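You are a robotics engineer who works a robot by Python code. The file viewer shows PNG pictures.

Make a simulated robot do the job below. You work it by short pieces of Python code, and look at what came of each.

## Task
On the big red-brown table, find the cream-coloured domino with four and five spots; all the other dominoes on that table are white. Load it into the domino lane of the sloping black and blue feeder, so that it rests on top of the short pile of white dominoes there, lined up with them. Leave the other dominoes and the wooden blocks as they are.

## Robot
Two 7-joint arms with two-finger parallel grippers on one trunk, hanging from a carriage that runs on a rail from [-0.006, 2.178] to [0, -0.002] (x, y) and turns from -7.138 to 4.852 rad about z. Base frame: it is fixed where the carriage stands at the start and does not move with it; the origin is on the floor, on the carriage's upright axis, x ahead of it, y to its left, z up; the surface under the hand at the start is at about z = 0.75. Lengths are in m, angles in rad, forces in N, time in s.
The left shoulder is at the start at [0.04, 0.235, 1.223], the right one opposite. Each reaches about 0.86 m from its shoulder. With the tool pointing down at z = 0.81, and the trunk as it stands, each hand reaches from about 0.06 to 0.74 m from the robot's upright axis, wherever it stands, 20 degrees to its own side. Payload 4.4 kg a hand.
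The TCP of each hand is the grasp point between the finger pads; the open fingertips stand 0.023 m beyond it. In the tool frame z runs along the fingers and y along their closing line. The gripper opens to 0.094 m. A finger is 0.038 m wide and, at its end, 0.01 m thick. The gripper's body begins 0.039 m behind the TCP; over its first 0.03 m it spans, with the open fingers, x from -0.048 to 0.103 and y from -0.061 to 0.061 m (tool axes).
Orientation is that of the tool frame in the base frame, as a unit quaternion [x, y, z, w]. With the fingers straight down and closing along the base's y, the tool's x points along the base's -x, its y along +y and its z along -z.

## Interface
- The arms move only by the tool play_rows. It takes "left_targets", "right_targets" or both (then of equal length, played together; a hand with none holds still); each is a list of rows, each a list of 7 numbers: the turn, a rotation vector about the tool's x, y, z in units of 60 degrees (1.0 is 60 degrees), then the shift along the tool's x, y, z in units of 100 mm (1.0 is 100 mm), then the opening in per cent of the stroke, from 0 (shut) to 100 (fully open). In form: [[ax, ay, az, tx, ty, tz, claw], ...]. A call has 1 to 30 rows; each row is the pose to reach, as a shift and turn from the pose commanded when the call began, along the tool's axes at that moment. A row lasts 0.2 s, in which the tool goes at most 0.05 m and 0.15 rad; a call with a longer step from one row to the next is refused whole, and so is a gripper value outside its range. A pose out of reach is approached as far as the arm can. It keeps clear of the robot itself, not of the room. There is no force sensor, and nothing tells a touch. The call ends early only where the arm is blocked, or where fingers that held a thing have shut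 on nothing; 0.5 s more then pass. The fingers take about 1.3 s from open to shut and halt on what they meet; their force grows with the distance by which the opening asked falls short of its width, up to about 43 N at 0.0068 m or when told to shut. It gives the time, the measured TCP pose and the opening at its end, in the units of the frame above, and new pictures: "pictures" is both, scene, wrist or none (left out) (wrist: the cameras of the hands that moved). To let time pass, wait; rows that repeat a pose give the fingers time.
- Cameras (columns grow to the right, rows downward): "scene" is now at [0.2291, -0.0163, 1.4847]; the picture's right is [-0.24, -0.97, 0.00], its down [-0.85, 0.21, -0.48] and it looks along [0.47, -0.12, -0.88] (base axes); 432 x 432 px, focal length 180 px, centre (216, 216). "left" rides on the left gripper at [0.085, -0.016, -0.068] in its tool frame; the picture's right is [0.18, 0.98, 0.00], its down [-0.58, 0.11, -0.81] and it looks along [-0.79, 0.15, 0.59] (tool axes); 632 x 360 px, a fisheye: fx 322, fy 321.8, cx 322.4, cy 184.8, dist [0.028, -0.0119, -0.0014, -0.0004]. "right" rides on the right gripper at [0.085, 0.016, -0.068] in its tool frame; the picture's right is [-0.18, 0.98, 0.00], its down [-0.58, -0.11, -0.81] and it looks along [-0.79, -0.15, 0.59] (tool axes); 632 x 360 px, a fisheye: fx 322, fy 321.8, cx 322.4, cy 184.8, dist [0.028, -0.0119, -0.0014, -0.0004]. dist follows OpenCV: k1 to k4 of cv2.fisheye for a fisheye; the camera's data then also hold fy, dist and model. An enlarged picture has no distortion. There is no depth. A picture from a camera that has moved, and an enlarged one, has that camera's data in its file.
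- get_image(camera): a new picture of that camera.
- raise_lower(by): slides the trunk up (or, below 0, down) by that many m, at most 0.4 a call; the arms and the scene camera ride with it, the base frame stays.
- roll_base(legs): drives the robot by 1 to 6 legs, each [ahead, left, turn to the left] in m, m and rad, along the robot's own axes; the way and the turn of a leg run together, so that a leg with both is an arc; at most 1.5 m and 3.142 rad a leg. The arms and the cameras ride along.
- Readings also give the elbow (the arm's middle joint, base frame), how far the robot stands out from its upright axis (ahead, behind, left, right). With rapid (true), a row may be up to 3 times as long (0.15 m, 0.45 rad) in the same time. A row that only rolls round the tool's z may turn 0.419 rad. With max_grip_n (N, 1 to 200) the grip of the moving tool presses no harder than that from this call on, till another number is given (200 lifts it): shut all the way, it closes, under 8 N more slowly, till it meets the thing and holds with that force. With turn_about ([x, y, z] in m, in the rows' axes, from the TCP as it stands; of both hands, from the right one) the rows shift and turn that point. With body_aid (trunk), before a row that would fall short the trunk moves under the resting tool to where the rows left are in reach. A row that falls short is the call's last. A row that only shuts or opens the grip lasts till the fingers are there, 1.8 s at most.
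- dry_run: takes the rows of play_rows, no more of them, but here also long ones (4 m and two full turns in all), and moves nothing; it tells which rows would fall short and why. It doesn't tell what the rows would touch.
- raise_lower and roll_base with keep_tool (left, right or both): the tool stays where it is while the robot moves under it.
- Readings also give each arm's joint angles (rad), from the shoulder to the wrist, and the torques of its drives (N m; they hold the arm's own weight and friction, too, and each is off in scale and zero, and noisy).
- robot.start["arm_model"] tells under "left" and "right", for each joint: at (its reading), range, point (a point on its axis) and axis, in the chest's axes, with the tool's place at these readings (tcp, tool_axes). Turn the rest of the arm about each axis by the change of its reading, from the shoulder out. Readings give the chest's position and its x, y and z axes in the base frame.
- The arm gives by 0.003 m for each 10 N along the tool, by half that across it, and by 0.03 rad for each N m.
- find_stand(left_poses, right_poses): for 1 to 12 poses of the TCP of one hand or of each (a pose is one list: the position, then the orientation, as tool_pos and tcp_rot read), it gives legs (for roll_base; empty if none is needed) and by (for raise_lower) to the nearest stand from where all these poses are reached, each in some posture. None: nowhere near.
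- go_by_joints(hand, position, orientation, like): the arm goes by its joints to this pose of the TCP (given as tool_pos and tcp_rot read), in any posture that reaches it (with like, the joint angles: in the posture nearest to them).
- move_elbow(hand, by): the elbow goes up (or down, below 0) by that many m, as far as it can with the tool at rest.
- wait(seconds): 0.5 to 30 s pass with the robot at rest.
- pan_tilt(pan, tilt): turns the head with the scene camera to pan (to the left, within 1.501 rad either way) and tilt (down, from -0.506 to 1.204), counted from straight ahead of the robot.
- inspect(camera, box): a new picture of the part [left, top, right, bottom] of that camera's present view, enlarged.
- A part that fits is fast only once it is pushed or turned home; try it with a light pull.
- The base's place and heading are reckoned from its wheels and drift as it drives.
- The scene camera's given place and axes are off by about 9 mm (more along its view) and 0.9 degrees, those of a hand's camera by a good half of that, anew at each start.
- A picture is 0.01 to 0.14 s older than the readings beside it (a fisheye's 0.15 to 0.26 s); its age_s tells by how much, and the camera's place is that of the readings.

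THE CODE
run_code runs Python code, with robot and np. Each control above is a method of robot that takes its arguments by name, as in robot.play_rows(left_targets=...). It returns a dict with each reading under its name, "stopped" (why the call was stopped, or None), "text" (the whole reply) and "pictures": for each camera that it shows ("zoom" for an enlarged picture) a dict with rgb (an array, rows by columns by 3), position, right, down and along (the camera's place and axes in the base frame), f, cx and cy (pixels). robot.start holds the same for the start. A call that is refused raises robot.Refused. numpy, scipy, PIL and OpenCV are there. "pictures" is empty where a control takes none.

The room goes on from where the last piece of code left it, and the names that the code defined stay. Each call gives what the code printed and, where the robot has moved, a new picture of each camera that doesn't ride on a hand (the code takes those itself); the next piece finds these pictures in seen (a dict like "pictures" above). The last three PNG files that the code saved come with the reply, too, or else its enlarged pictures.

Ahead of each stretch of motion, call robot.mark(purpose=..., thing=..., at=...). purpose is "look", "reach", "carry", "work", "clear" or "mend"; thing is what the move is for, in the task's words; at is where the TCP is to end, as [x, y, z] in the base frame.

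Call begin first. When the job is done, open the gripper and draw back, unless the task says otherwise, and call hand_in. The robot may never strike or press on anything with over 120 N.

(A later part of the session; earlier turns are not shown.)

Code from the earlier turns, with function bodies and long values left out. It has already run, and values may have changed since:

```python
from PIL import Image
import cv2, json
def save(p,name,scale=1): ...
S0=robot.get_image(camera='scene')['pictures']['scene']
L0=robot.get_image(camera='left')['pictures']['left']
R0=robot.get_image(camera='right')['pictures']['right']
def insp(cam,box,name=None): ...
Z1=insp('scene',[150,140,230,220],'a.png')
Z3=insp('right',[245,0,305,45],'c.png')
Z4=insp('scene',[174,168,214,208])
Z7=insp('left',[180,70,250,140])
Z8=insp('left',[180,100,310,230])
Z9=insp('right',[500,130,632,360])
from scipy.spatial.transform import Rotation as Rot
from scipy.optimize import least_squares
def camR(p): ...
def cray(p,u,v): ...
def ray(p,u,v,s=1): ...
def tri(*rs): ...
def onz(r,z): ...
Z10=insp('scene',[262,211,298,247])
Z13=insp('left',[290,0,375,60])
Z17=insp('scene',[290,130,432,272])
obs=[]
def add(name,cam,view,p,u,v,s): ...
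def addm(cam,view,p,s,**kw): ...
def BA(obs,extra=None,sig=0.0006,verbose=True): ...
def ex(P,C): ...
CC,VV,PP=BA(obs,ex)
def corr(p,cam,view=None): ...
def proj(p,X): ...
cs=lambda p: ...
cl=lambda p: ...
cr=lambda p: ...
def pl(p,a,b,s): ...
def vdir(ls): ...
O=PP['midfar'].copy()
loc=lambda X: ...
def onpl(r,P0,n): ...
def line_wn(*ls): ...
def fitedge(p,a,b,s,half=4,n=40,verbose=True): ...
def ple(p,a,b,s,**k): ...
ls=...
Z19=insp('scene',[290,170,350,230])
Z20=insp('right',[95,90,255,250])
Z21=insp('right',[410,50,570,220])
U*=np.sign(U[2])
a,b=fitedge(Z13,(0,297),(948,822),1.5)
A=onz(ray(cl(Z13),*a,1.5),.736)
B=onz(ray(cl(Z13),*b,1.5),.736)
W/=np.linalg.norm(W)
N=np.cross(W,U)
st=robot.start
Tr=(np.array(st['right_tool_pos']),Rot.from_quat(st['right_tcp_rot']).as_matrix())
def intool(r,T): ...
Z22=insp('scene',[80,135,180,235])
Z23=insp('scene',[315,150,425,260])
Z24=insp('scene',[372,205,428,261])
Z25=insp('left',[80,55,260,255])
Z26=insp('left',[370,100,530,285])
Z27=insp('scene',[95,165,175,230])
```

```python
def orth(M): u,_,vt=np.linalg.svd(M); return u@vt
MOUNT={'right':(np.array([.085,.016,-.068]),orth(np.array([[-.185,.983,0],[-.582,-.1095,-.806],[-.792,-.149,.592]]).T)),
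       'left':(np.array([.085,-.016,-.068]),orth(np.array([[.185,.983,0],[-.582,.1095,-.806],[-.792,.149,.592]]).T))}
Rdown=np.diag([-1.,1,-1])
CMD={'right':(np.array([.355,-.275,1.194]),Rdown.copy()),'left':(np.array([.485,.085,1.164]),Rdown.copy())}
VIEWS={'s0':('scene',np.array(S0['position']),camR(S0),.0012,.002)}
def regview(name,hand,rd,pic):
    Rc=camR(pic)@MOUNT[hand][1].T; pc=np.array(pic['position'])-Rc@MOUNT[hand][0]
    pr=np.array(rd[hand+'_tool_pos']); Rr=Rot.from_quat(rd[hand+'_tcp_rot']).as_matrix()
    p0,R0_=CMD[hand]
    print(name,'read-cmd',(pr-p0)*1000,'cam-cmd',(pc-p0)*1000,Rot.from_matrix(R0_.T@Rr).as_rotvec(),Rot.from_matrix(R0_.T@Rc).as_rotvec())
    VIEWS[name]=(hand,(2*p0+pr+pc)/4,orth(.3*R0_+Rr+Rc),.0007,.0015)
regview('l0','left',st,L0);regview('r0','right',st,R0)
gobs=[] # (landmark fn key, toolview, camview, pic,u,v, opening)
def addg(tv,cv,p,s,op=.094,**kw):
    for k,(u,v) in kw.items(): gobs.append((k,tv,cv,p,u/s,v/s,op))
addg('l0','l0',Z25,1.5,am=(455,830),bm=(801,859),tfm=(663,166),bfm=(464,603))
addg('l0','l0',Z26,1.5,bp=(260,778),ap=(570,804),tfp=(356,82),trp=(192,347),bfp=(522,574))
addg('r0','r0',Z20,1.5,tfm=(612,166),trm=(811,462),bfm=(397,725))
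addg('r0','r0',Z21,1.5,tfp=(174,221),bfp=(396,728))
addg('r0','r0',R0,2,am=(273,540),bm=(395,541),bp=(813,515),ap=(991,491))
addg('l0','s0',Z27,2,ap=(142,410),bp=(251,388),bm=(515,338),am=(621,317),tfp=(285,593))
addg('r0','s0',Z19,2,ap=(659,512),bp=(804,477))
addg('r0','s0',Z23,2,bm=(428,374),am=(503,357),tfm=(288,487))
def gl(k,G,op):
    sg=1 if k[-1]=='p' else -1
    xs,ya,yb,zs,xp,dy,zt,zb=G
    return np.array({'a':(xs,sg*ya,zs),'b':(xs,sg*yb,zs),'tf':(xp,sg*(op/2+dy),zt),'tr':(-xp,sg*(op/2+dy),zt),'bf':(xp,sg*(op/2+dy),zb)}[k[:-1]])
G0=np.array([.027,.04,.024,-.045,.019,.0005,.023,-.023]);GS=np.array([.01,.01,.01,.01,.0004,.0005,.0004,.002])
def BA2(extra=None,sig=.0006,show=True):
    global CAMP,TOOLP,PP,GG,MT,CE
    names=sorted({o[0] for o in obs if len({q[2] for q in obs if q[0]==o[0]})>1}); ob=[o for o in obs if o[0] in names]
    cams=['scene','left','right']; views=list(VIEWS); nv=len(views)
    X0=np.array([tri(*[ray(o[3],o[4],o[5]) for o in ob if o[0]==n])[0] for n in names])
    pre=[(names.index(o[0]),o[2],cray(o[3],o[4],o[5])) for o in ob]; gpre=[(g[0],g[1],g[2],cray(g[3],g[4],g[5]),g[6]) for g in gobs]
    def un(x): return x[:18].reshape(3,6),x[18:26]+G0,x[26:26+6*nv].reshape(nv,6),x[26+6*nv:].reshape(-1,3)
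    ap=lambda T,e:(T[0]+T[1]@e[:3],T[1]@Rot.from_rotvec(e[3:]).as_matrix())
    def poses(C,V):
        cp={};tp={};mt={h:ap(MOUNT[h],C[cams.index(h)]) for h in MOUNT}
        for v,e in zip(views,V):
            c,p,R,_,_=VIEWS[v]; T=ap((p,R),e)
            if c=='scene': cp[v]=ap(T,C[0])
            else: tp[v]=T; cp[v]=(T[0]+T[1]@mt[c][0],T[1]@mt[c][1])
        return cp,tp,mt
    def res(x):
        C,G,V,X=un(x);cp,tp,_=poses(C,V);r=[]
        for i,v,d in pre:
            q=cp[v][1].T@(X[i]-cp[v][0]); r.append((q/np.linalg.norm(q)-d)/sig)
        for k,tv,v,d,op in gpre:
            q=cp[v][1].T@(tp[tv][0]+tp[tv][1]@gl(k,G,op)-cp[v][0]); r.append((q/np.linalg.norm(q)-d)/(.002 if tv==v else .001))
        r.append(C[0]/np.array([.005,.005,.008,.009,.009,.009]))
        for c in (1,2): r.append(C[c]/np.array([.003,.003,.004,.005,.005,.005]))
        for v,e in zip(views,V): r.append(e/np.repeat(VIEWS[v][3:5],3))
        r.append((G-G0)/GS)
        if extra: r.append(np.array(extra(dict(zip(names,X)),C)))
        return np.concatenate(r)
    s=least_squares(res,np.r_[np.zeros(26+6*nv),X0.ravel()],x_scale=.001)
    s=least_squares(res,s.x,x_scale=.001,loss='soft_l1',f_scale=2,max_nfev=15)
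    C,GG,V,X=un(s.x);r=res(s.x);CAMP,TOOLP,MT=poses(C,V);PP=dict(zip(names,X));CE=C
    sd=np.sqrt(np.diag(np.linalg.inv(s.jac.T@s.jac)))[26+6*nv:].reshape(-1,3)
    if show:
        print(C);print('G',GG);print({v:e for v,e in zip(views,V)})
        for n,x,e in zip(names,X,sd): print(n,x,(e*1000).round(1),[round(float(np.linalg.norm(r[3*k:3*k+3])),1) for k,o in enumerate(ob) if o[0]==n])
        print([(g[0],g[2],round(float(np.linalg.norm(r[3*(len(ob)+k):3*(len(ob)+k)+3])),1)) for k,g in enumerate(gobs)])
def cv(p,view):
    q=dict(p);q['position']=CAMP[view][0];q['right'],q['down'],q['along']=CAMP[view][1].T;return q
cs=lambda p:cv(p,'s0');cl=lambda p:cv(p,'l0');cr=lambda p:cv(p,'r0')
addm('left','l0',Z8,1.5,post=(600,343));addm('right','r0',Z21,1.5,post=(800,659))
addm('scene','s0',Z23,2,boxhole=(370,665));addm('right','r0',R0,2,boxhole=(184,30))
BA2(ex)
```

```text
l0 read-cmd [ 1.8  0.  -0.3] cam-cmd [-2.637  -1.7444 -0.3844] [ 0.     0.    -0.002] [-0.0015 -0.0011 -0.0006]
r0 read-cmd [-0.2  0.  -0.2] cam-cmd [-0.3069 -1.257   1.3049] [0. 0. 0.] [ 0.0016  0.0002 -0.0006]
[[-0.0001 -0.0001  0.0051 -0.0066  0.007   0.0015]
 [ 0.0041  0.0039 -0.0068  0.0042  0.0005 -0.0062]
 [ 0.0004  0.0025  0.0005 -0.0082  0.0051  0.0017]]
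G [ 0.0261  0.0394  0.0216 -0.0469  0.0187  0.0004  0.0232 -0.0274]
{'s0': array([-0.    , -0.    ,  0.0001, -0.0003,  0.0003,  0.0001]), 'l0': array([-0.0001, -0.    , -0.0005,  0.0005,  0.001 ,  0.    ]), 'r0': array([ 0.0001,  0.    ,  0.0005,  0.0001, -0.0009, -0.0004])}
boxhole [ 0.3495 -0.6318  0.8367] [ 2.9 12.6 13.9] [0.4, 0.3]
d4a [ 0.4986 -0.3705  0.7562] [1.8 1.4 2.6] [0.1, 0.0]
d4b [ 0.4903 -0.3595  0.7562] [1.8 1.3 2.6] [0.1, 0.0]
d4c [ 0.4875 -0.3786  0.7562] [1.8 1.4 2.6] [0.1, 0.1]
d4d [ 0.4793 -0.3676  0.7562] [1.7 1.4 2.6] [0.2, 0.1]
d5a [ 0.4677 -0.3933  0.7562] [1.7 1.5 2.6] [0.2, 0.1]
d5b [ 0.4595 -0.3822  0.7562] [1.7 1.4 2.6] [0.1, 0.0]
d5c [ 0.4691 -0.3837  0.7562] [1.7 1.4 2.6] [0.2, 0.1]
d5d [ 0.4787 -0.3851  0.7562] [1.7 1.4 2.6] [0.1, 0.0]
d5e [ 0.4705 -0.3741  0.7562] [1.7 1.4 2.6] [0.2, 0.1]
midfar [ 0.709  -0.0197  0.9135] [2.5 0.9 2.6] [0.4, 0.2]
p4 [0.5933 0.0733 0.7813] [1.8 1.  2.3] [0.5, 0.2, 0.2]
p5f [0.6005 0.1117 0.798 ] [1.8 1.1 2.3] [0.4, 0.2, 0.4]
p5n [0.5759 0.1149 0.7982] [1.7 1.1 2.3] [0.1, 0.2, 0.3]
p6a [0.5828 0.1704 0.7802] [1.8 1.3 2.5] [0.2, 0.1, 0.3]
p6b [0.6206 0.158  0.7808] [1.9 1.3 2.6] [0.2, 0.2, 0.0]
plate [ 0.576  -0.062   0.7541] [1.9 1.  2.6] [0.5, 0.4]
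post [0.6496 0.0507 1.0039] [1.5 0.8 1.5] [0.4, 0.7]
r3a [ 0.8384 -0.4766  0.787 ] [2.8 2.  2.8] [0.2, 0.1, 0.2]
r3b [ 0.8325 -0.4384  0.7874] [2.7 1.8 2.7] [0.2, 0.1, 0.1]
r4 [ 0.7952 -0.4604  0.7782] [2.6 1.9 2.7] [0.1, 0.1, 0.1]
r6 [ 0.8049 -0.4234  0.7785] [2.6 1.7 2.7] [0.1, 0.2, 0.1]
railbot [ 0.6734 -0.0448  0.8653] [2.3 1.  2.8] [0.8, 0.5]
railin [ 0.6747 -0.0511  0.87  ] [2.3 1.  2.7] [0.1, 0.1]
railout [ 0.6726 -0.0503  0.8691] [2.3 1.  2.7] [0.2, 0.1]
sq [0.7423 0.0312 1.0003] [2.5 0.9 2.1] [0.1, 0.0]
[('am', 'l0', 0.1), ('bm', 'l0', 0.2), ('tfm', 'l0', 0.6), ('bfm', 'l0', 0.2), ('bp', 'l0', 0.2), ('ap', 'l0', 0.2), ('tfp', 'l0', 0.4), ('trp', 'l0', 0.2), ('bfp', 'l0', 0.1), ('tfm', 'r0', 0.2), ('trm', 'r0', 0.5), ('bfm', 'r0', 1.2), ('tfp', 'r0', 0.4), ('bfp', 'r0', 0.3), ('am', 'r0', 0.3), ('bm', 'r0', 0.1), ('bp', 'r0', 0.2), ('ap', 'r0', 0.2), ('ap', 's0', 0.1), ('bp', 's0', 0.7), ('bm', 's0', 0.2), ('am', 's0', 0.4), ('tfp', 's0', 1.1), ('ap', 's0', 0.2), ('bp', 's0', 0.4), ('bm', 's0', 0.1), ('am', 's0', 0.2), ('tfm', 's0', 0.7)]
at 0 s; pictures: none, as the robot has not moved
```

```python
import itertools
def boxedges(c,R,lo,hi):
    V=np.array(list(itertools.product(*zip(lo,hi))));E=[(i,j) for i in range(8) for j in range(i) if bin(i^j).count('1')==1]
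    return [(c+R@V[i],c+R@V[j]) for i,j in E]
def draw(p,edges,name,s=2,col=(0,255,0),gamma=1):
    im=np.array(Image.fromarray((255*(np.array(p['rgb'])/255.)**gamma).astype(np.uint8)).resize((int(p['rgb'].shape[1]*s),int(p['rgb'].shape[0]*s)),Image.LANCZOS))
    for a,b in edges:
        q=proj(p,a+np.linspace(0,1,12)[:,None]*(b-a))*s-.5
        cv2.polylines(im,[np.clip(q*16,-1e6,1e6).astype(np.int32)],False,col,1,cv2.LINE_AA,4)
    if name: Image.fromarray(im).save(name)
    return im
def gboxes(hand,op):
    B=[(np.zeros(3),np.eye(3),(-.026,-.047,-.054),(.026,.047,-.039)),(np.zeros(3),np.eye(3),(-.026,-.05,-.085),(.026,.05,-.054)),(np.zeros(3),np.eye(3),(-.048,-.03,-.085),(-.026,.03,-.05))]
    for s in (-1,1):
        for (t,z0,z1,xx) in ((.010,.005,.023,.019),(.014,-.039,.005,.021)):
            y=sorted([s*op/2,s*(op/2+t)]);B.append((np.zeros(3),np.eye(3),(-xx,y[0],z0),(xx,y[1],z1)))
    B.append((MOUNT[hand][0],MOUNT[hand][1],(-.0125,-.0125,-.028),(.0125,.0125,-.003)))
    return B
def gedges(hand,T,op): return [e for c,R,lo,hi in gboxes(hand,op) for e in boxedges(T[0]+T[1]@c,T[1]@R,lo,hi)]
draw(cs(Z17),gedges('right',TOOLP['r0'],.094),'a.png');draw(cs(Z22),gedges('left',TOOLP['l0'],.094),'b.png')
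def domframe():
    a=np.mean([PP['d4'+k] for k in 'abcd'],0);b=np.mean([PP['d5'+k] for k in 'abcde'],0)
    e=a-b;e[2]=0;print('half spacing',np.linalg.norm(e));e/=np.linalg.norm(e);return (a+b)/2,np.stack([e,np.cross([0,0,1],e),[0,0,1]],1)
DC,DR=domframe();print(DC,np.degrees(np.arctan2(DR[1,0],DR[0,0])))
ed=boxedges(DC,DR,(-.024,-.012,-.0075),(.024,.012,0))
a=draw(cs(Z10),ed,None,4)[500:1200,500:1250];b=draw(cr(Z3),ed,None,2.5)[250:950,400:1150]
Image.fromarray(np.hstack([a,b])).save('c.png')
```

```text
half spacing 0.024617344278464022
[ 0.479  -0.3763  0.7562] 36.4356677936529
at 0 s; pictures: a.png, b.png, c.png
```

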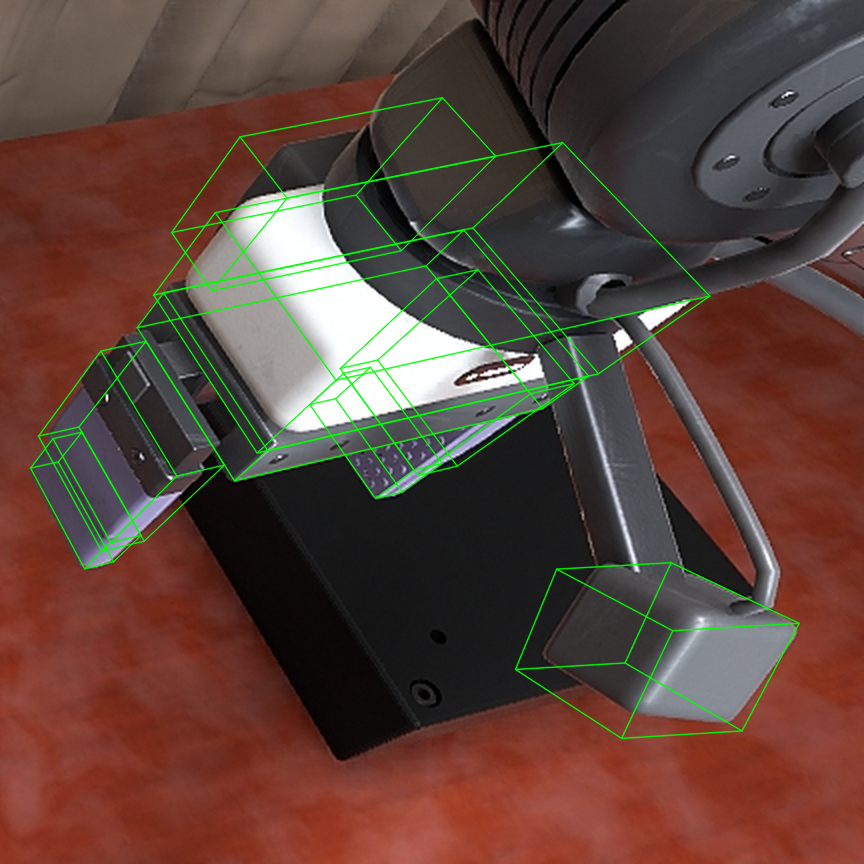

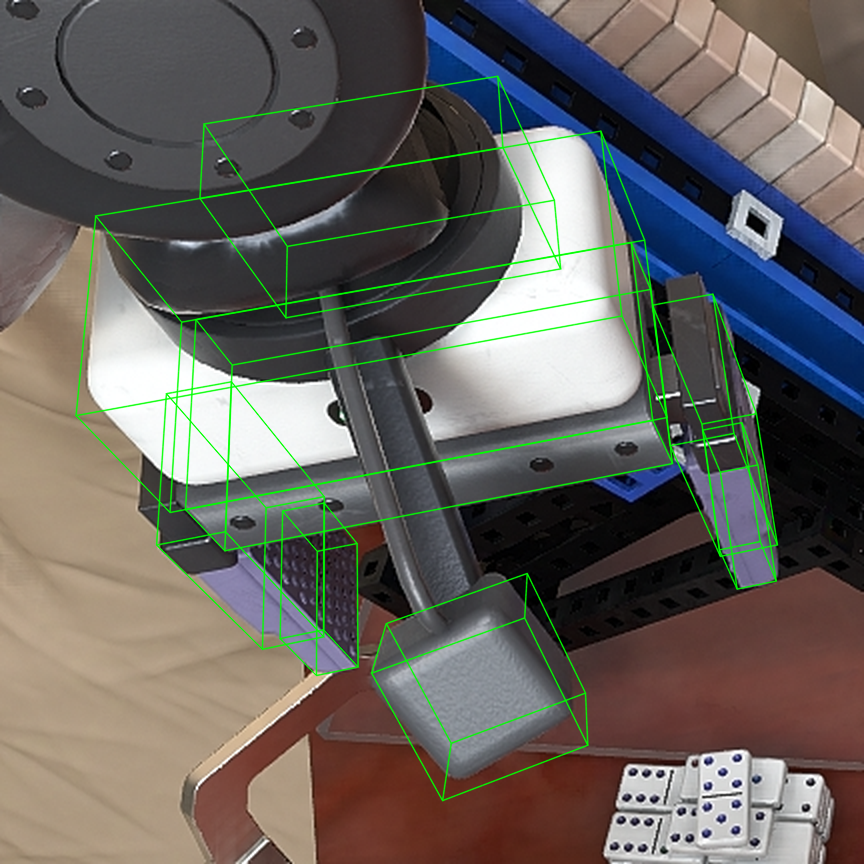

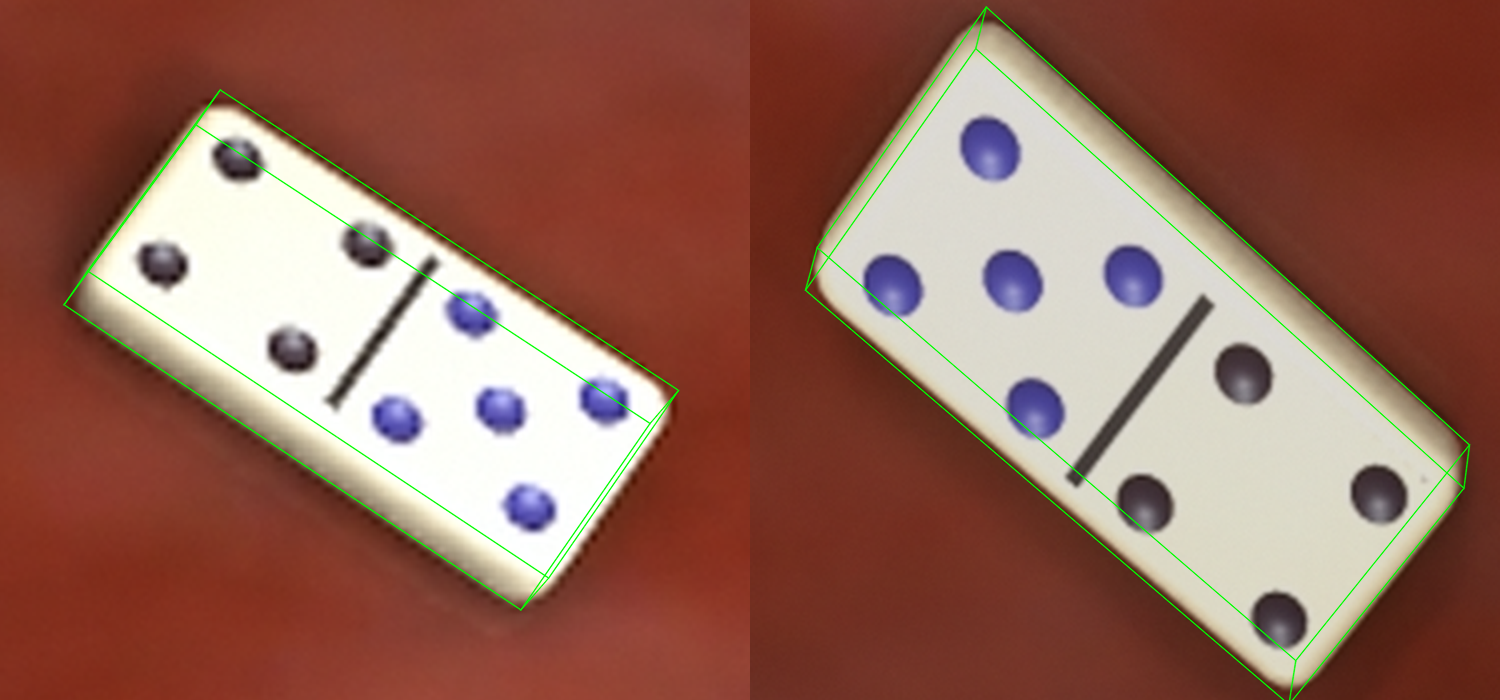

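```python
def laneF(head,slope):
    h,s=np.radians([head,slope]);U=np.array([np.cos(h)*np.cos(s),np.sin(h)*np.cos(s),np.sin(s)]);W=np.array([np.sin(h),-np.cos(h),0]);return np.stack([W,U,np.cross(W,U)],1)
q=dict(verbose=False)
ls=[ple(cs(Z4),(465,556),(0,240),2,**q),ple(cs(Z4),(572,260),(232,0),2,**q),ple(cs(Z4),(515,300),(108,0),2,**q),ple(cl(Z7),(371,160),(890,948),1.5,**q),ple(cl(Z8),(272,0),(857,843),1.5,**q),ple(cl(Z8),(243,187),(650,822),1.5,**q),ple(cl(Z8),(190,315),(497,805),1.5,**q),ple(cr(Z9),(234,183),(948,683),1.5,**q)]
U=vdir(ls);U*=np.sign(U[2]); print('slope',np.degrees(np.arcsin(U[2])),'head',np.degrees(np.arctan2(U[1],U[0])))
F=laneF(72,49.5);W,U,N=F.T
O=PP['midfar']-W*.0098
I3=np.eye(3)
def lanemodel():
    B={'pile':((-.012,-.0525,-.024),(.012,0,.024)),'wn':((-.0165,-.06,-.024),(-.0135,.45,.003)),'wf':((.0135,-.06,-.024),(.0165,.45,.003)),'wood':((.045,-.056,-.024),(.07,.42,.052)),'woodwall':((.041,-.06,0),(.044,.42,.016)),'sq':((.017,.097,0),(.033,.113,.013)),'post':((-.077,.093,-.02),(-.061,.109,.024))}
    return B
ed=[e for k,(lo,hi) in lanemodel().items() for e in boxedges(O,F,lo,hi)]
draw(cs(Z1),ed,'a.png',3,gamma=.6);draw(cl(Z8),ed,'b.png',2,gamma=.6);draw(cs(Z4),[],'c.png',3,gamma=.6)
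print(loc(PP['sq']),loc(PP['post']),loc(PP['railin']),loc(PP['railout']),loc(PP['railbot']))
def toolR(e,k,th):
    s,c=np.sin(np.radians(th)),np.cos(np.radians(th));z=e*s-k*c;x=e*c+k*s;return np.stack([x,np.cross(z,x),z],1)
def row(hand,p,R,op,T=None):
    p0,R0_=T or CMD[hand]
    return [*(Rot.from_matrix(R0_.T@R).as_rotvec()/np.radians(60)).tolist(),*(R0_.T@(p-p0)*10).tolist(),float(op)]
for th in (55,62):
  for sg in (1,-1):
    Rg=toolR(sg*DR[:,0],DR[:,2],th);pg=DC-sg*DR[:,0]*.017-DR[:,2]*.0065-Rg@[-.019,0,.023]
    Rp=toolR(-N,U,th);pp=O+N*.017+U*.001-Rp@[-.019,0,.023]
    print(th,sg,pg,pp)
    print(robot.dry_run(right_targets=[row('right',pg+[0,0,.1],Rg,50),row('right',pg,Rg,50),row('right',pg+[0,0,.15],Rg,50),row('right',pp+N*.06,Rp,50),row('right',pp,Rp,50)])['text'])
```

```text
res [-0.003, -0.0039, -0.0036, -0.0057, 0.0099, -0.0067, -0.0076, -0.0014]
slope 49.01472785831069 head 71.93847834955092
[ 25.7384 104.0993  11.7   ] [-68.5277 100.2966  21.7568] [-13.1281 -59.3447   2.4764] [-15.357  -59.975    1.8677] [-16.3793 -59.3509  -4.8347]
55 1 [ 0.459  -0.3912  0.7785] [ 0.6998 -0.0163  0.9524]
every row is in reach
55 -1 [ 0.4991 -0.3615  0.7785] [ 0.6998 -0.0163  0.9524]
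right hand would fall short: row 1, 2, 3 (row 1: joint 6, 7 at its end (1 is at the shoulder); short by 0.034 m and 0.105 rad; another posture of the arm reaches the last pose; with body_aid the robot looks for a place from which the rows are in reach)
62 1 [ 0.4562 -0.3932  0.7773] [ 0.6988 -0.0196  0.9537]
right hand would fall short: row 4, 5 (row 4: joint 3, 7 at its end (1 is at the shoulder); short by 0.214 m and 0.541 rad; another posture of the arm reaches the last pose; with body_aid the robot looks for a place from which the rows are in reach)
62 -1 [ 0.5019 -0.3595  0.7773] [ 0.6988 -0.0196  0.9537]
right hand would fall short: row 1, 2, 3, 4 (row 1: joint 6, 7 at its end (1 is at the shoulder); short by 0.041 m and 0.14 rad; another posture of the arm reaches the last pose; with body_aid the robot looks for a place from which the rows are in reach)
at 0 s; pictures: scene, a.png, b.png, c.png
```

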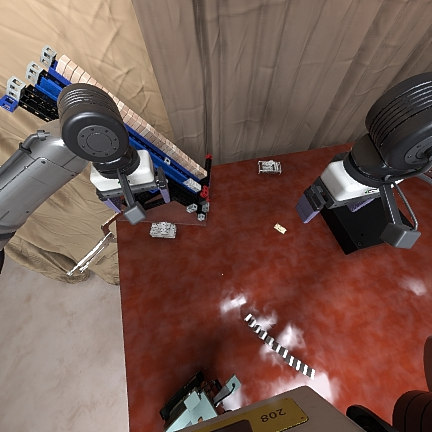

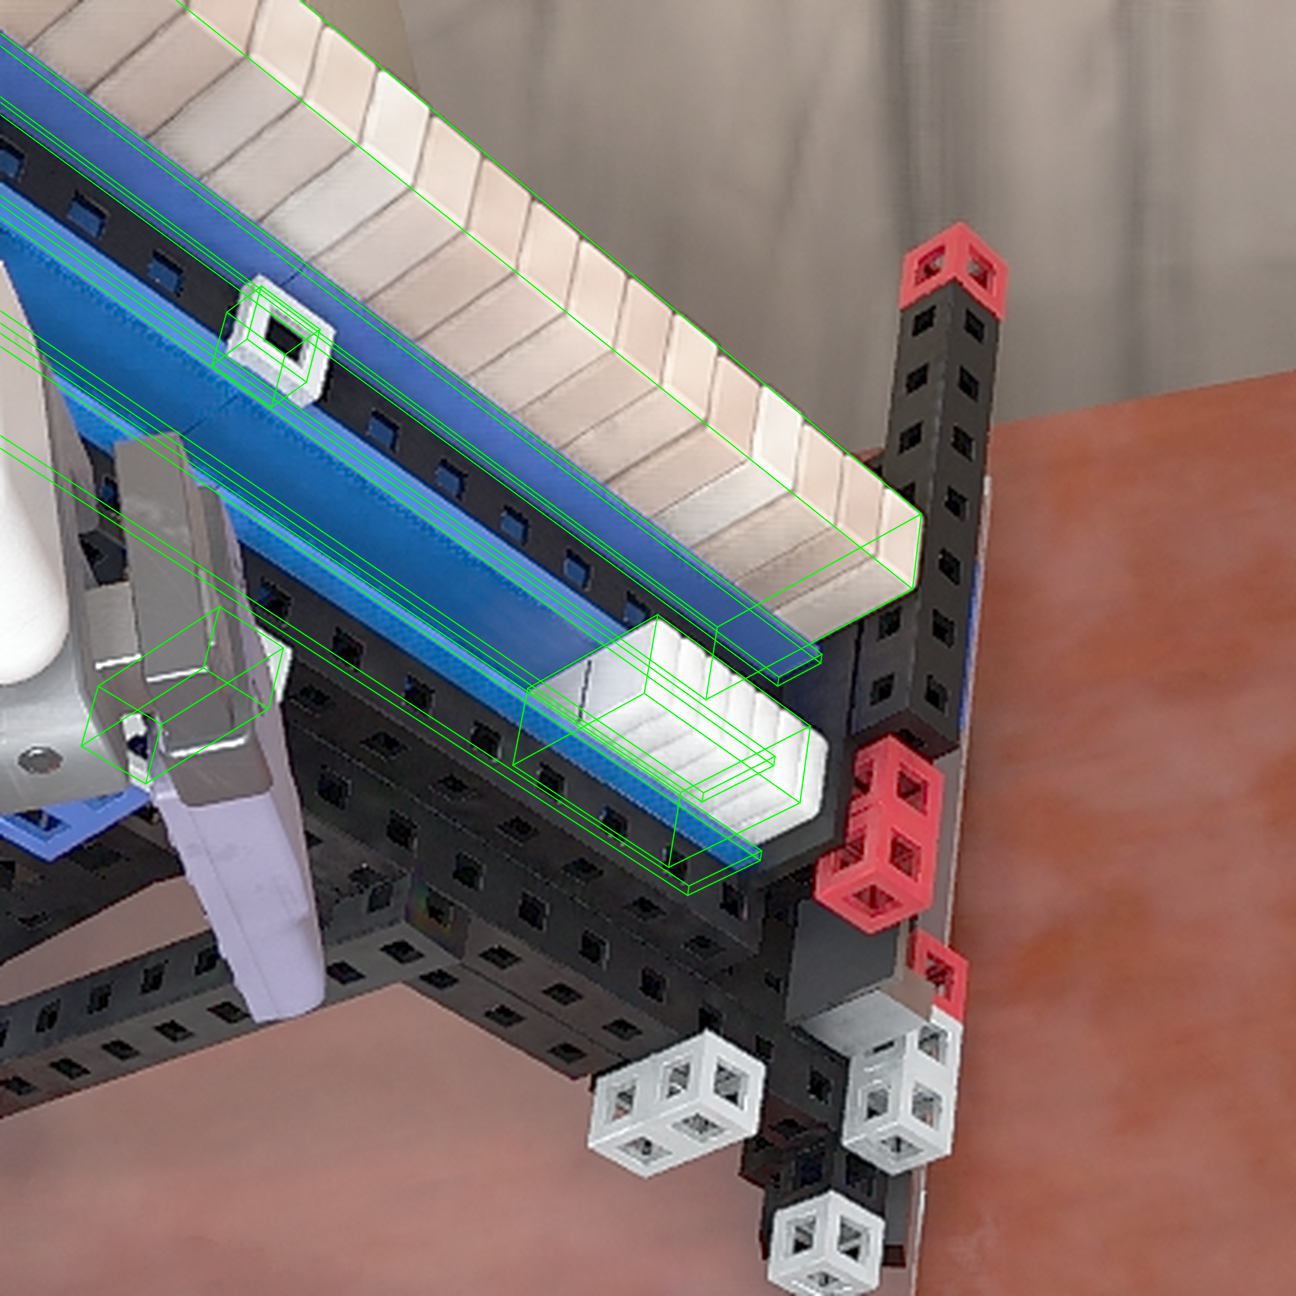

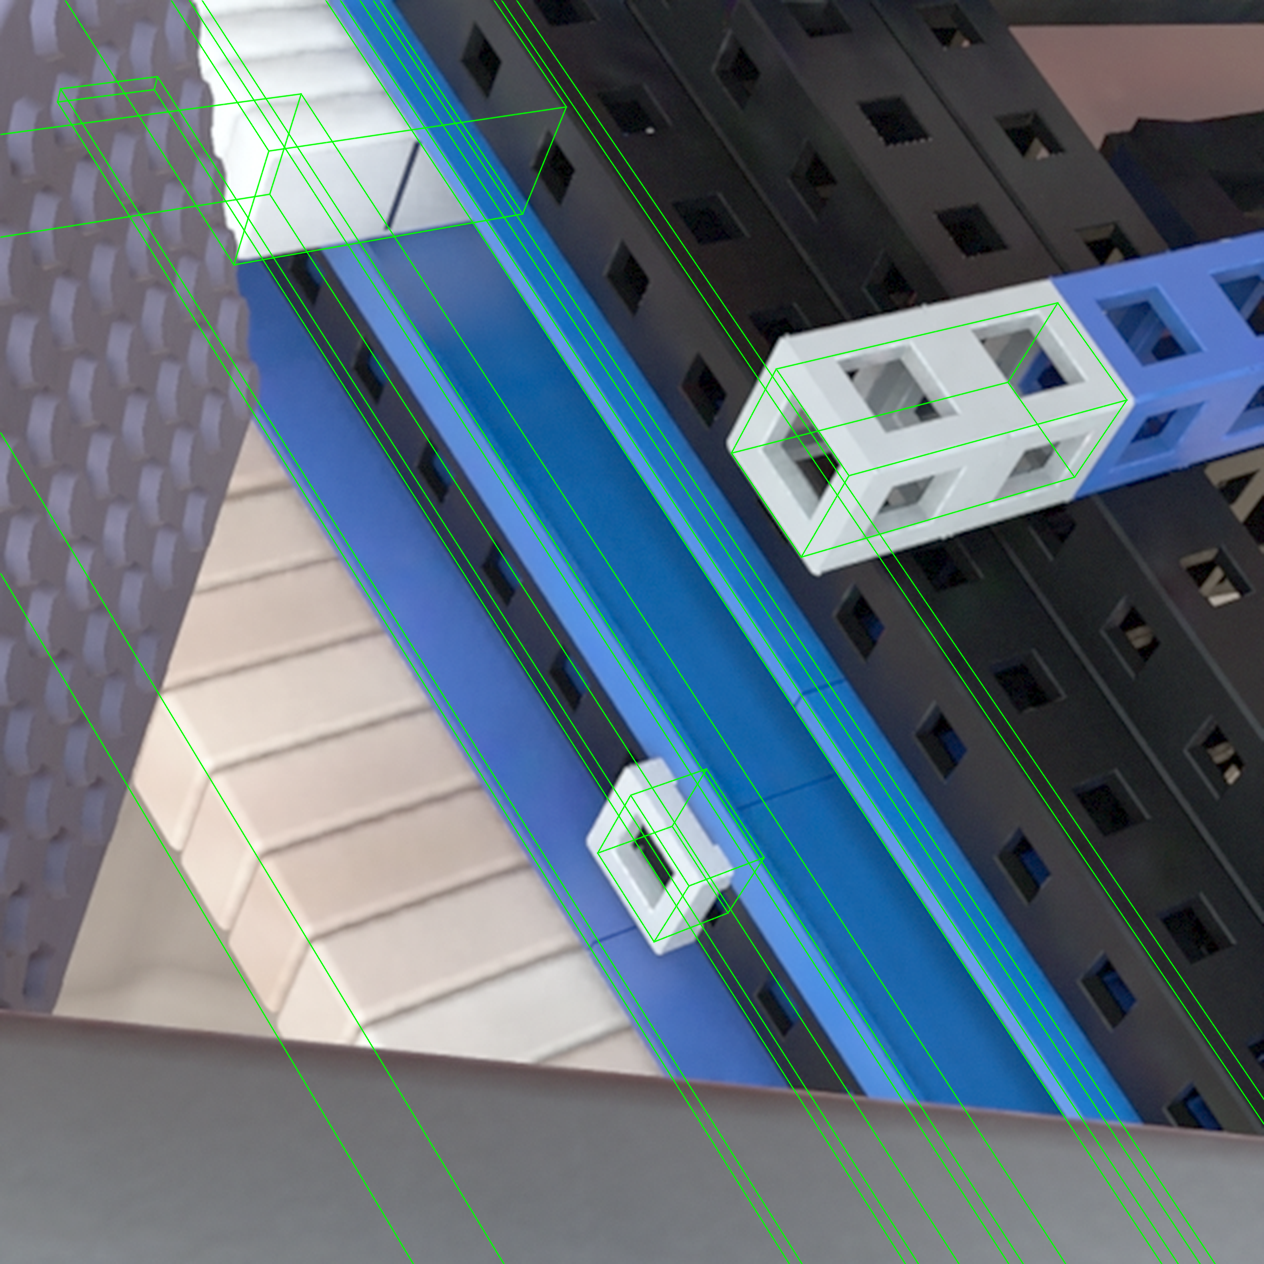

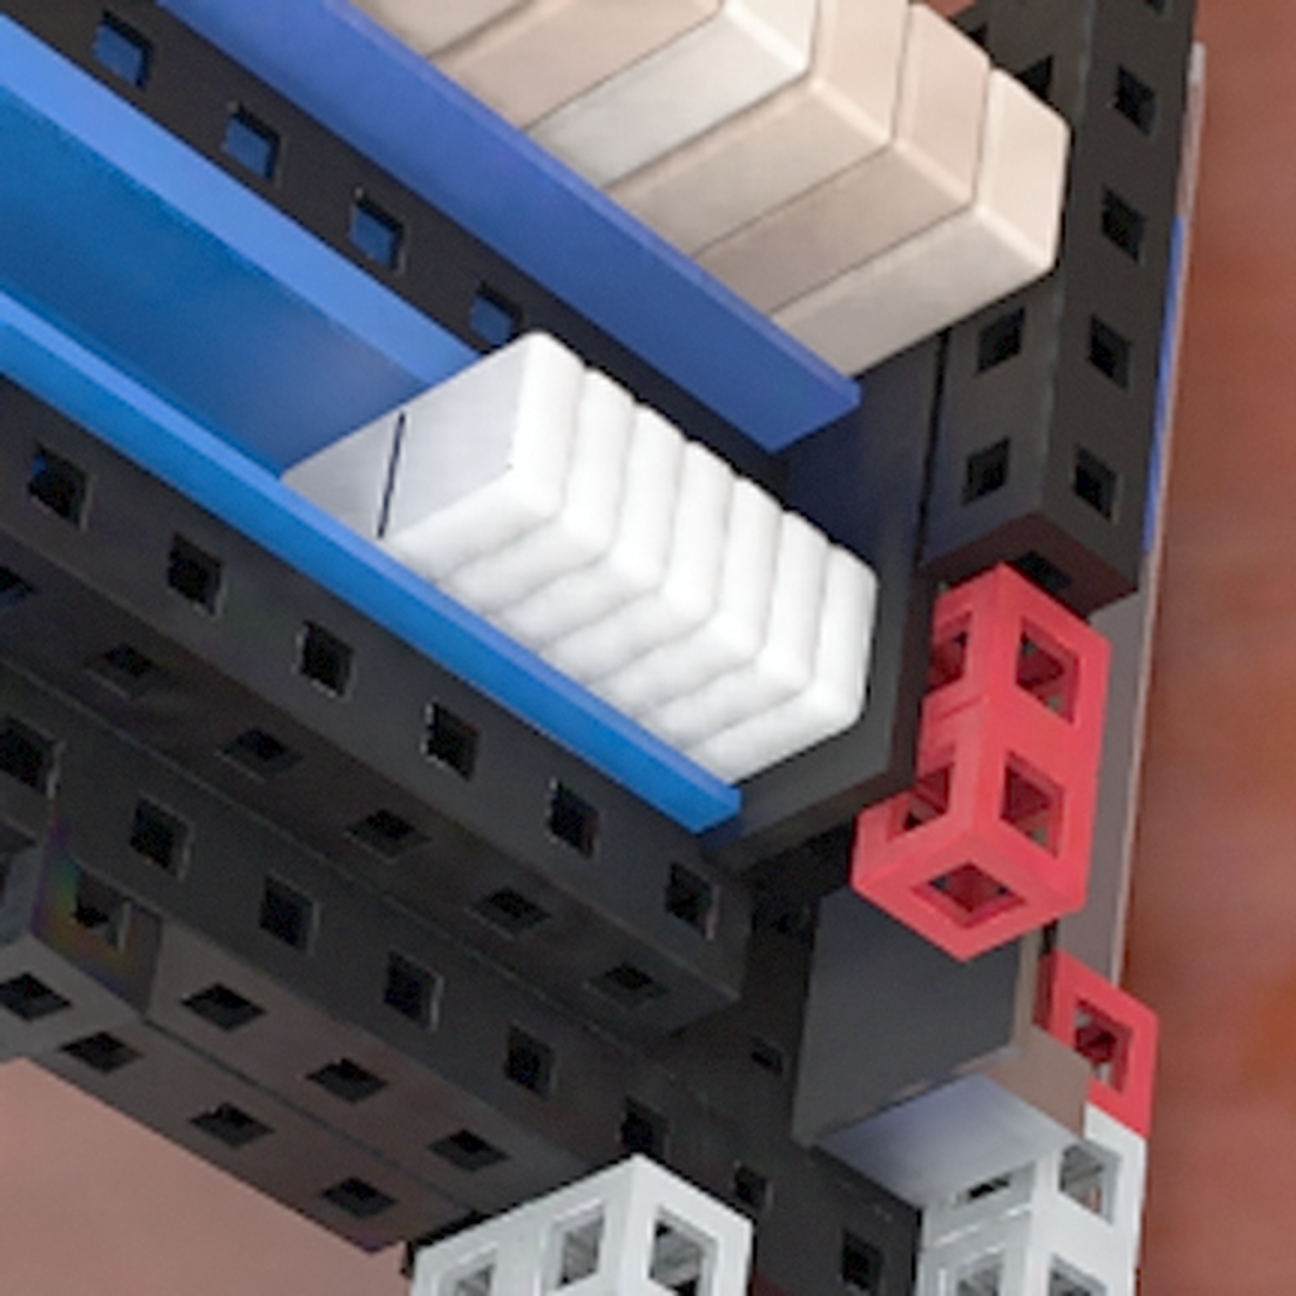

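```python
AM=robot.start['arm_model']['right'];AT=np.array(AM['at']);RG=np.array(AM['range']);CH=np.array([0,0,1.223])
def fk(q):
    R=np.eye(3);t=np.zeros(3);pts=[]
    for i in range(7):
        p=np.array(AM['point'][i]);a=np.array(AM['axis'][i]);a=a/np.linalg.norm(a)
        pts.append(R@p+t+CH);Ri=Rot.from_rotvec(a*(q[i]-AT[i])).as_matrix();t=t+R@(p-Ri@p);R=R@Ri
    return R@np.array(AM['tcp'])+t+CH,R@orth(np.array(AM['tool_axes']).T),pts
def ik(p,R,q0,ez=None):
    def r(q):
        a,B,pts=fk(q);x=[(a-p)*10,Rot.from_matrix(B.T@R).as_rotvec(),(q-q0)*.003]
        if ez is not None:x.append([(pts[3][2]-ez)*.5])
        return np.concatenate(x)
    s=least_squares(r,np.clip(q0,RG[:,0]+1e-3,RG[:,1]-1e-3),bounds=(RG[:,0],RG[:,1]));return s.x,np.linalg.norm(s.fun[:6])
from scipy.spatial.transform import Slerp
def slerp(A,B,f): return A@Rot.from_rotvec(Rot.from_matrix(A.T@B).as_rotvec()*f).as_matrix()
TH=60
Rg=toolR(DR[:,0],DR[:,2],TH);pg=DC-DR[:,0]*.017-DR[:,2]*.007-Rg@[-.019,0,.023]
Rp=toolR(-N,U,TH);pp=O+N*.024+U*.001-Rp@[-.019,0,.023]
way=[CMD['right'],(pg+[0,0,.08],Rg),(pg,Rg),(pg+[0,0,.1],Rg),(pp+N*.06,Rp),(pp,Rp)]
qq=AT.copy();QS=[]
for (a,A),(b,B) in zip(way,way[1:]):
    for f in np.linspace(.1,1,10):
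        qq,e=ik(a+(b-a)*f,slerp(A,B,f),qq)
    print(qq.round(2),round(e,4),fk(qq)[2][3]);QS.append(qq)
for ez in (.95,1.0,1.05,1.1,1.15,1.2):
    a,e=ik(pg,Rg,QS[1],ez);print('pick',ez,a.round(2),round(e,3),fk(a)[2][3])
for ez in (1.0,1.05,1.1,1.15,1.2,1.25):
    a,e=ik(pp,Rp,QS[-1],ez);print('place',ez,a.round(2),round(e,3),fk(a)[2][3])
d=robot.dry_run(right_targets=[row('right',a,A,50) for a,A in way[1:]]);print(d)
```

```text
[ 0.24  1.3  -0.87  1.82 -0.65  0.11 -1.44] 0.0 [ 0.0886 -0.5889  1.1083]
[ 0.09  1.09 -0.72  1.6  -0.66  0.21 -1.61] 0.0 [ 0.0809 -0.557   1.0347]
[ 0.31  1.35 -0.94  1.86 -0.66  0.09 -1.39] 0.0 [ 0.0903 -0.5943  1.1273]
[ 1.27  0.26 -1.17  1.02 -1.8   1.4  -0.58] 0.0 [ 0.3967 -0.3015  1.1255]
[ 1.26  0.1  -1.19  0.8  -1.83  1.32 -0.65] 0.0 [ 0.4008 -0.2441  1.1186]
pick 0.95 [-0.15  0.77 -0.13  1.6  -1.48  0.57 -1.11] 0.0 [ 0.0307 -0.4929  0.9504]
pick 1.0 [-0.06  0.97 -0.44  1.6  -1.15  0.34 -1.25] 0.0 [ 0.0559 -0.5367  1.0004]
pick 1.05 [ 0.19  1.13 -0.87  1.6  -0.3   0.18 -1.92] 0.0 [ 0.0934 -0.5633  1.0493]
pick 1.1 [ 0.69  1.21 -1.56  1.6   0.95  0.27 -2.99] 0.0 [ 0.1437 -0.5731  1.0977]
pick 1.15 [ 0.75  1.21 -1.64  1.6   0.98  0.28 -3.  ] 0.006 [ 0.1489 -0.5731  1.102 ]
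pick 1.2 [ 0.79  1.2  -1.69  1.6   0.99  0.3  -3.  ] 0.012 [ 0.1527 -0.5729  1.1051]
place 1.0 [ 1.02 -0.2  -0.14  0.8  -2.84  1.64 -0.96] 0.004 [ 0.3673 -0.1545  1.0565]
place 1.05 [ 1.02 -0.18 -0.21  0.8  -2.77  1.63 -0.93] 0.001 [ 0.3698 -0.1621  1.058 ]
place 1.1 [ 1.19  0.07 -0.99  0.8  -2.01  1.39 -0.68] 0.0 [ 0.3951 -0.2342  1.1002]
place 1.15 [ 1.37  0.13 -1.49  0.8  -1.55  1.19 -0.64] 0.0 [ 0.4082 -0.2516  1.1498]
place 1.2 [ 1.54  0.1  -1.96  0.8  -1.09  1.   -0.69] 0.0 [ 0.4149 -0.2437  1.1994]
place 1.25 [ 1.71 -0.03 -2.52  0.8  -0.4   0.83 -0.92] 0.0 [ 0.4138 -0.2049  1.248 ]
{'stopped': None, 'text': 'right hand would fall short: row 4, 5 (row 4: joint 3, 7 at its end (1 is at the shoulder); short by 0.219 m and 0.541 rad; another posture of the arm reaches the last pose; with body_aid the robot looks for a place from which the rows are in reach)', 'right hand would fall short': 'row 4, 5 (row 4: joint 3, 7 at its end (1 is at the shoulder); short by 0.219 m and 0.541 rad; another posture of the arm reaches the last pose; with body_aid the robot looks for a place from which the rows are in reach)', 'pictures': {}}
at 0 s; pictures: scene
```

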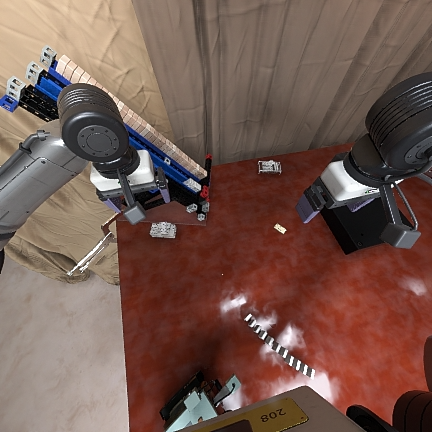

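```python
def Ryt(yaw,tilt):
    y=np.radians(yaw);return toolR(np.array([np.cos(y),np.sin(y),0]),np.array([0,0,1.]),tilt)
def bez(P,t):
    P=[np.array(p,float) for p in P]
    while len(P)>1:P=[a+(b-a)*t for a,b in zip(P,P[1:])]
    return P[0]
ease=lambda t:t*t*(3-2*t)
yawd=np.degrees(np.arctan2(DR[1,0],DR[0,0]))
ph=pg+np.array([0,0,.035])-DR[:,0]*.01
p0=CMD['right'][0]
def path1(t): return bez([p0,p0+[.05,-.06,-.15],ph+[-.01,-.01,.12],ph],t),Ryt(bez([180,120,60,yawd],t),bez([0,8,35,TH],t))
pp1=pp+N*.055+U*.012
def path2(t): return bez([pg,pg+[0,0,.17],pp1+N*.08+[-.03,-.03,-.03],pp1],t),Ryt(bez([yawd,yawd,65,72],t),bez([TH,30,TH-40.5,TH-40.5],t))
rows=[row('right',*path1(t),45) for t in np.linspace(0,1,13)[1:]]+[row('right',pg,Rg,45)]+[row('right',*path2(t),45) for t in np.linspace(0,1,15)[1:]]+[row('right',pp,Rp,45)]
print(robot.dry_run(right_targets=rows)['text'])
qq=AT.copy()
for P in [path1(t) for t in np.linspace(0,1,13)[1:]]+[(pg,Rg)]+[path2(t) for t in np.linspace(0,1,15)[1:]]:
    qq,e=ik(*P,qq);pts=fk(qq)[2];print(P[0].round(3),qq.round(2),round(e,3),pts[3].round(2),pts[5].round(2))
print(tri(ray(cs(Z17),426,693,2),ray(cr(R0),184,30,2)))
for q in [(371,166),(290,0)]:print('box foot',onz(ray(cr(R0),*q,2),.748))
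print('box foot',onz(ray(cs(Z17),340,760,2),.748))
f=onz(ray(cs(Z17),340,760,2),.748);print('box top',tri((f,np.array([0,0,1.])),ray(cs(Z17),420,727,2)))
```

```text
right hand would fall short: row 19, 20, 21, 22, 23, 24, 25, 26, 27, 28 (row 19: joint 3, 7 at its end (1 is at the shoulder); short by 0.03 m and 0.07 rad; another posture of the arm reaches the last pose; with body_aid the robot looks for a place from which the rows are in reach)
[ 0.367 -0.29   1.157] [ 1.33  1.11 -0.95  2.28 -1.34  1.95 -1.69] 0.0 [ 0.23 -0.56  1.2 ] [ 0.37 -0.29  1.32]
[ 0.379 -0.306  1.122] [ 1.25  1.16 -0.99  2.23 -1.4   1.87 -1.54] 0.0 [ 0.21 -0.57  1.18] [ 0.39 -0.31  1.28]
[ 0.389 -0.321  1.088] [ 1.17  1.21 -1.02  2.17 -1.42  1.77 -1.4 ] 0.0 [ 0.19 -0.57  1.18] [ 0.41 -0.34  1.25]
[ 0.399 -0.336  1.055] [ 1.09  1.25 -1.04  2.11 -1.43  1.64 -1.28] 0.0 [ 0.17 -0.58  1.17] [ 0.42 -0.37  1.21]
[ 0.409 -0.35   1.023] [ 1.01  1.29 -1.06  2.05 -1.42  1.49 -1.18] 0.0 [ 0.16 -0.59  1.17] [ 0.42 -0.4   1.18]
[ 0.417 -0.363  0.992] [ 0.93  1.33 -1.08  1.99 -1.39  1.3  -1.09] 0.0 [ 0.14 -0.59  1.17] [ 0.42 -0.43  1.14]
[ 0.425 -0.375  0.961] [ 0.85  1.37 -1.1   1.94 -1.35  1.09 -1.02] 0.0 [ 0.13 -0.6   1.17] [ 0.41 -0.45  1.1 ]
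[ 0.431 -0.384  0.931] [ 0.76  1.39 -1.13  1.9  -1.29  0.87 -0.98] 0.0 [ 0.12 -0.6   1.16] [ 0.4  -0.47  1.06]
[ 0.437 -0.392  0.901] [ 0.67  1.39 -1.15  1.86 -1.22  0.63 -0.98] 0.0 [ 0.11 -0.6   1.16] [ 0.38 -0.48  1.02]
[ 0.442 -0.397  0.872] [ 0.56  1.38 -1.14  1.82 -1.1   0.41 -1.05] 0.0 [ 0.1  -0.6   1.14] [ 0.37 -0.49  0.98]
[ 0.446 -0.399  0.842] [ 0.33  1.32 -0.97  1.77 -0.89  0.24 -1.25] 0.0 [ 0.1  -0.59  1.12] [ 0.35 -0.49  0.94]
[ 0.449 -0.399  0.812] [ 0.03  1.17 -0.64  1.71 -0.79  0.19 -1.44] 0.0 [ 0.07 -0.57  1.06] [ 0.34 -0.48  0.89]
[ 0.457 -0.393  0.777] [ 0.05  1.07 -0.65  1.6  -0.81  0.23 -1.49] 0.0 [ 0.07 -0.55  1.03] [ 0.34 -0.48  0.86]
[ 0.46  -0.389  0.812] [ 0.5   1.26 -1.22  1.73 -0.9   0.08 -1.18] 0.0 [ 0.12 -0.58  1.1 ] [ 0.35 -0.47  0.91]
[ 0.467 -0.379  0.844] [ 0.49  1.27 -1.09  1.82 -1.76  0.27 -0.3 ] 0.0 [ 0.12 -0.58  1.11] [ 0.37 -0.45  0.95]
[ 0.479 -0.362  0.874] [ 0.58  1.26 -1.07  1.87 -1.85  0.47 -0.18] 0.0 [ 0.13 -0.58  1.11] [ 0.39 -0.43  0.99]
[ 0.494 -0.341  0.9  ] [ 0.68  1.21 -1.06  1.89 -1.86  0.67 -0.14] 0.0 [ 0.15 -0.58  1.11] [ 0.42 -0.41  1.03]
[ 0.512 -0.316  0.924] [ 0.78  1.14 -1.06  1.89 -1.85  0.85 -0.13] 0.0 [ 0.18 -0.56  1.11] [ 0.45 -0.38  1.06]
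[ 0.532 -0.288  0.944] [ 0.88  1.05 -1.07  1.85 -1.84  1.   -0.14] 0.0 [ 0.21 -0.54  1.1 ] [ 0.48 -0.35  1.08]
[ 0.554 -0.257  0.962] [ 0.97  0.94 -1.09  1.79 -1.83  1.13 -0.16] 0.0 [ 0.25 -0.52  1.1 ] [ 0.51 -0.32  1.1 ]
[ 0.576 -0.225  0.977] [ 1.05  0.83 -1.12  1.71 -1.82  1.22 -0.19] 0.0 [ 0.28 -0.49  1.1 ] [ 0.54 -0.28  1.12]
[ 0.598 -0.193  0.989] [ 1.12  0.72 -1.14  1.61 -1.81  1.29 -0.23] 0.0 [ 0.32 -0.46  1.1 ] [ 0.56 -0.25  1.14]
[ 0.62  -0.161  0.997] [ 1.18  0.61 -1.16  1.5  -1.8   1.34 -0.29] 0.0 [ 0.34 -0.43  1.11] [ 0.59 -0.22  1.15]
[ 0.64  -0.131  1.003] [ 1.22  0.51 -1.18  1.37 -1.79  1.37 -0.36] 0.0 [ 0.37 -0.39  1.12] [ 0.62 -0.18  1.15]
[ 0.659 -0.102  1.006] [ 1.26  0.4  -1.19  1.24 -1.78  1.39 -0.43] 0.0 [ 0.38 -0.36  1.12] [ 0.64 -0.15  1.16]
[ 0.675 -0.077  1.006] [ 1.29  0.31 -1.2   1.11 -1.78  1.39 -0.51] 0.0 [ 0.39 -0.32  1.13] [ 0.66 -0.13  1.16]
[ 0.687 -0.056  1.003] [ 1.3   0.23 -1.21  0.99 -1.77  1.38 -0.58] 0.0 [ 0.4  -0.29  1.14] [ 0.67 -0.11  1.16]
(array([ 0.2944, -0.3954,  1.0851]), [np.float64(16.7), np.float64(16.7)])
box foot [ 0.5772 -0.5952  0.748 ]
box foot [ 0.3847 -0.5878  0.748 ]
box foot [ 0.3034 -0.595   0.748 ]
box top (array([ 0.3028, -0.5951,  0.8242]), [np.float64(0.6), np.float64(0.6)])
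at 0 s; pictures: scene
```

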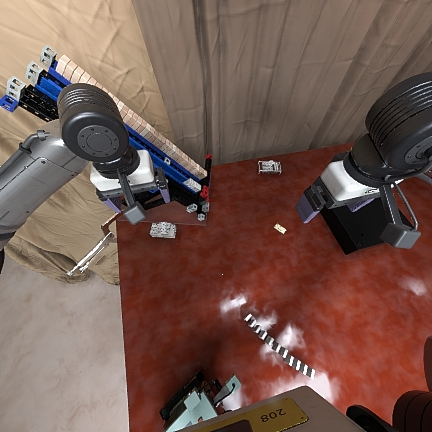

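```python
def path2(t): return bez([pg,pg+[0,0,.17],pp1+N*.08+[-.03,-.03,-.03],pp1],t),Ryt(bez([yawd,yawd+10,85,75,72,72,72],t),bez([TH,TH-3,30,TH-40.5,TH-40.5,TH-40.5],t))
rows=[row('right',*path1(t),45) for t in np.linspace(0,1,13)[1:]]+[row('right',pg,Rg,45)]+[row('right',*path2(t),45) for t in np.linspace(0,1,15)[1:]]+[row('right',pp,Rp,45)]
print(robot.dry_run(right_targets=rows)['text'])
ts=ease(np.linspace(0,1,31)[1:])
P=[CMD['right']]+[path1(t) for t in ts]
print([round(Rot.from_matrix(a[1].T@b[1]).magnitude(),3) for a,b in zip(P,P[1:])])
```

```text
every row is in reach
[0.01, 0.03, 0.048, 0.065, 0.081, 0.095, 0.108, 0.119, 0.128, 0.136, 0.142, 0.146, 0.148, 0.148, 0.146, 0.143, 0.138, 0.131, 0.123, 0.114, 0.104, 0.094, 0.083, 0.072, 0.061, 0.05, 0.039, 0.028, 0.017, 0.006]
at 0 s; pictures: scene
```

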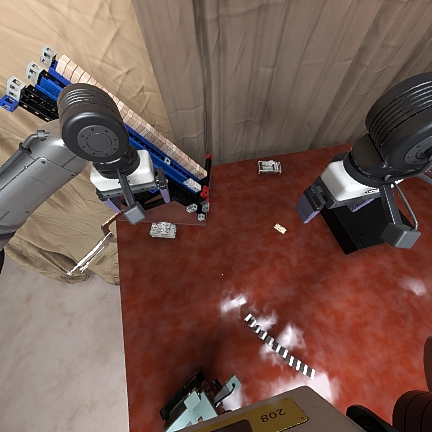

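```python
def trap(n,a=.22):
    t=(np.arange(n)+.5)/n;v=np.minimum(1,np.minimum(t,1-t)/a);return np.cumsum(v)/v.sum()
def play(poses,ops,**kw):
    ops=np.broadcast_to(ops,len(poses))
    r=robot.play_rows(right_targets=[row('right',p,R,o) for (p,R),o in zip(poses,ops)],**kw)
    print(r['text'])
    if r['stopped'] is None: CMD['right']=(np.array(poses[-1][0]),np.array(poses[-1][1]))
    else: print('STOPPED',r['stopped'])
    return r
ts=trap(28);P=[path1(t) for t in ts]
print(max(Rot.from_matrix(a[1].T@b[1]).magnitude() for a,b in zip(P,P[1:])))
d=robot.dry_run(right_targets=[row('right',*p,45) for p in P])['text'];print(d)
if d.startswith('every'):
    robot.mark(purpose='reach',thing='cream-coloured domino with four and five spots',at=pg.tolist())
    rd=play(P,100-55*ts)
    R1=robot.get_image(camera='right')['pictures']['right'];save(R1,'a.png',2)
```

```text
0.1452675738549049
every row is in reach
t: 6.0
left_tool_pos: [0.487, 0.085, 1.1638]
left_tcp_rot: [-0.001, 1.0, 0.0, 0.0]
left_grip_width: 0.0939
left_joint angles: [1.464, 0.443, -1.133, 1.82, 1.571, -1.974, 1.358]
left_joint torques: [20.95, -0.26, 7.26, -3.16, -0.05, 0.06, 0.06]
left_elbow: [0.3895, 0.3695, 1.1991]
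right_tool_pos: [0.448, -0.4009, 0.812]
right_tcp_rot: [0.824, 0.271, 0.473, -0.155]
right_grip_width: 0.042
right_joint angles: [0.127, 1.216, -0.789, 1.709, -0.463, 0.161, -1.717]
right_joint torques: [9.42, 15.94, 6.71, 2.66, -0.05, 0.23, 0.02]
right_elbow: [0.0801, -0.5779, 1.0739]
right joints allow a turn about the tool's z of: [6.109, -1.92]
trunk travel left (down, up): [-0.44, 0.33]
robot x, y, heading: [-0.0012, 0.0009, 0.0]
stands out: [0.532, 0.094, 0.443, 0.653]
chest position: [0.0006, 0.0012, 1.2228]
chest axes: [[1.0, 0.0, 0.0002], [0.0, 1.0, 0.0], [-0.0002, 0.0, 1.0]]
head pan, tilt: [-0.243, 1.072]
at 6 s; pictures: scene, a.png
```

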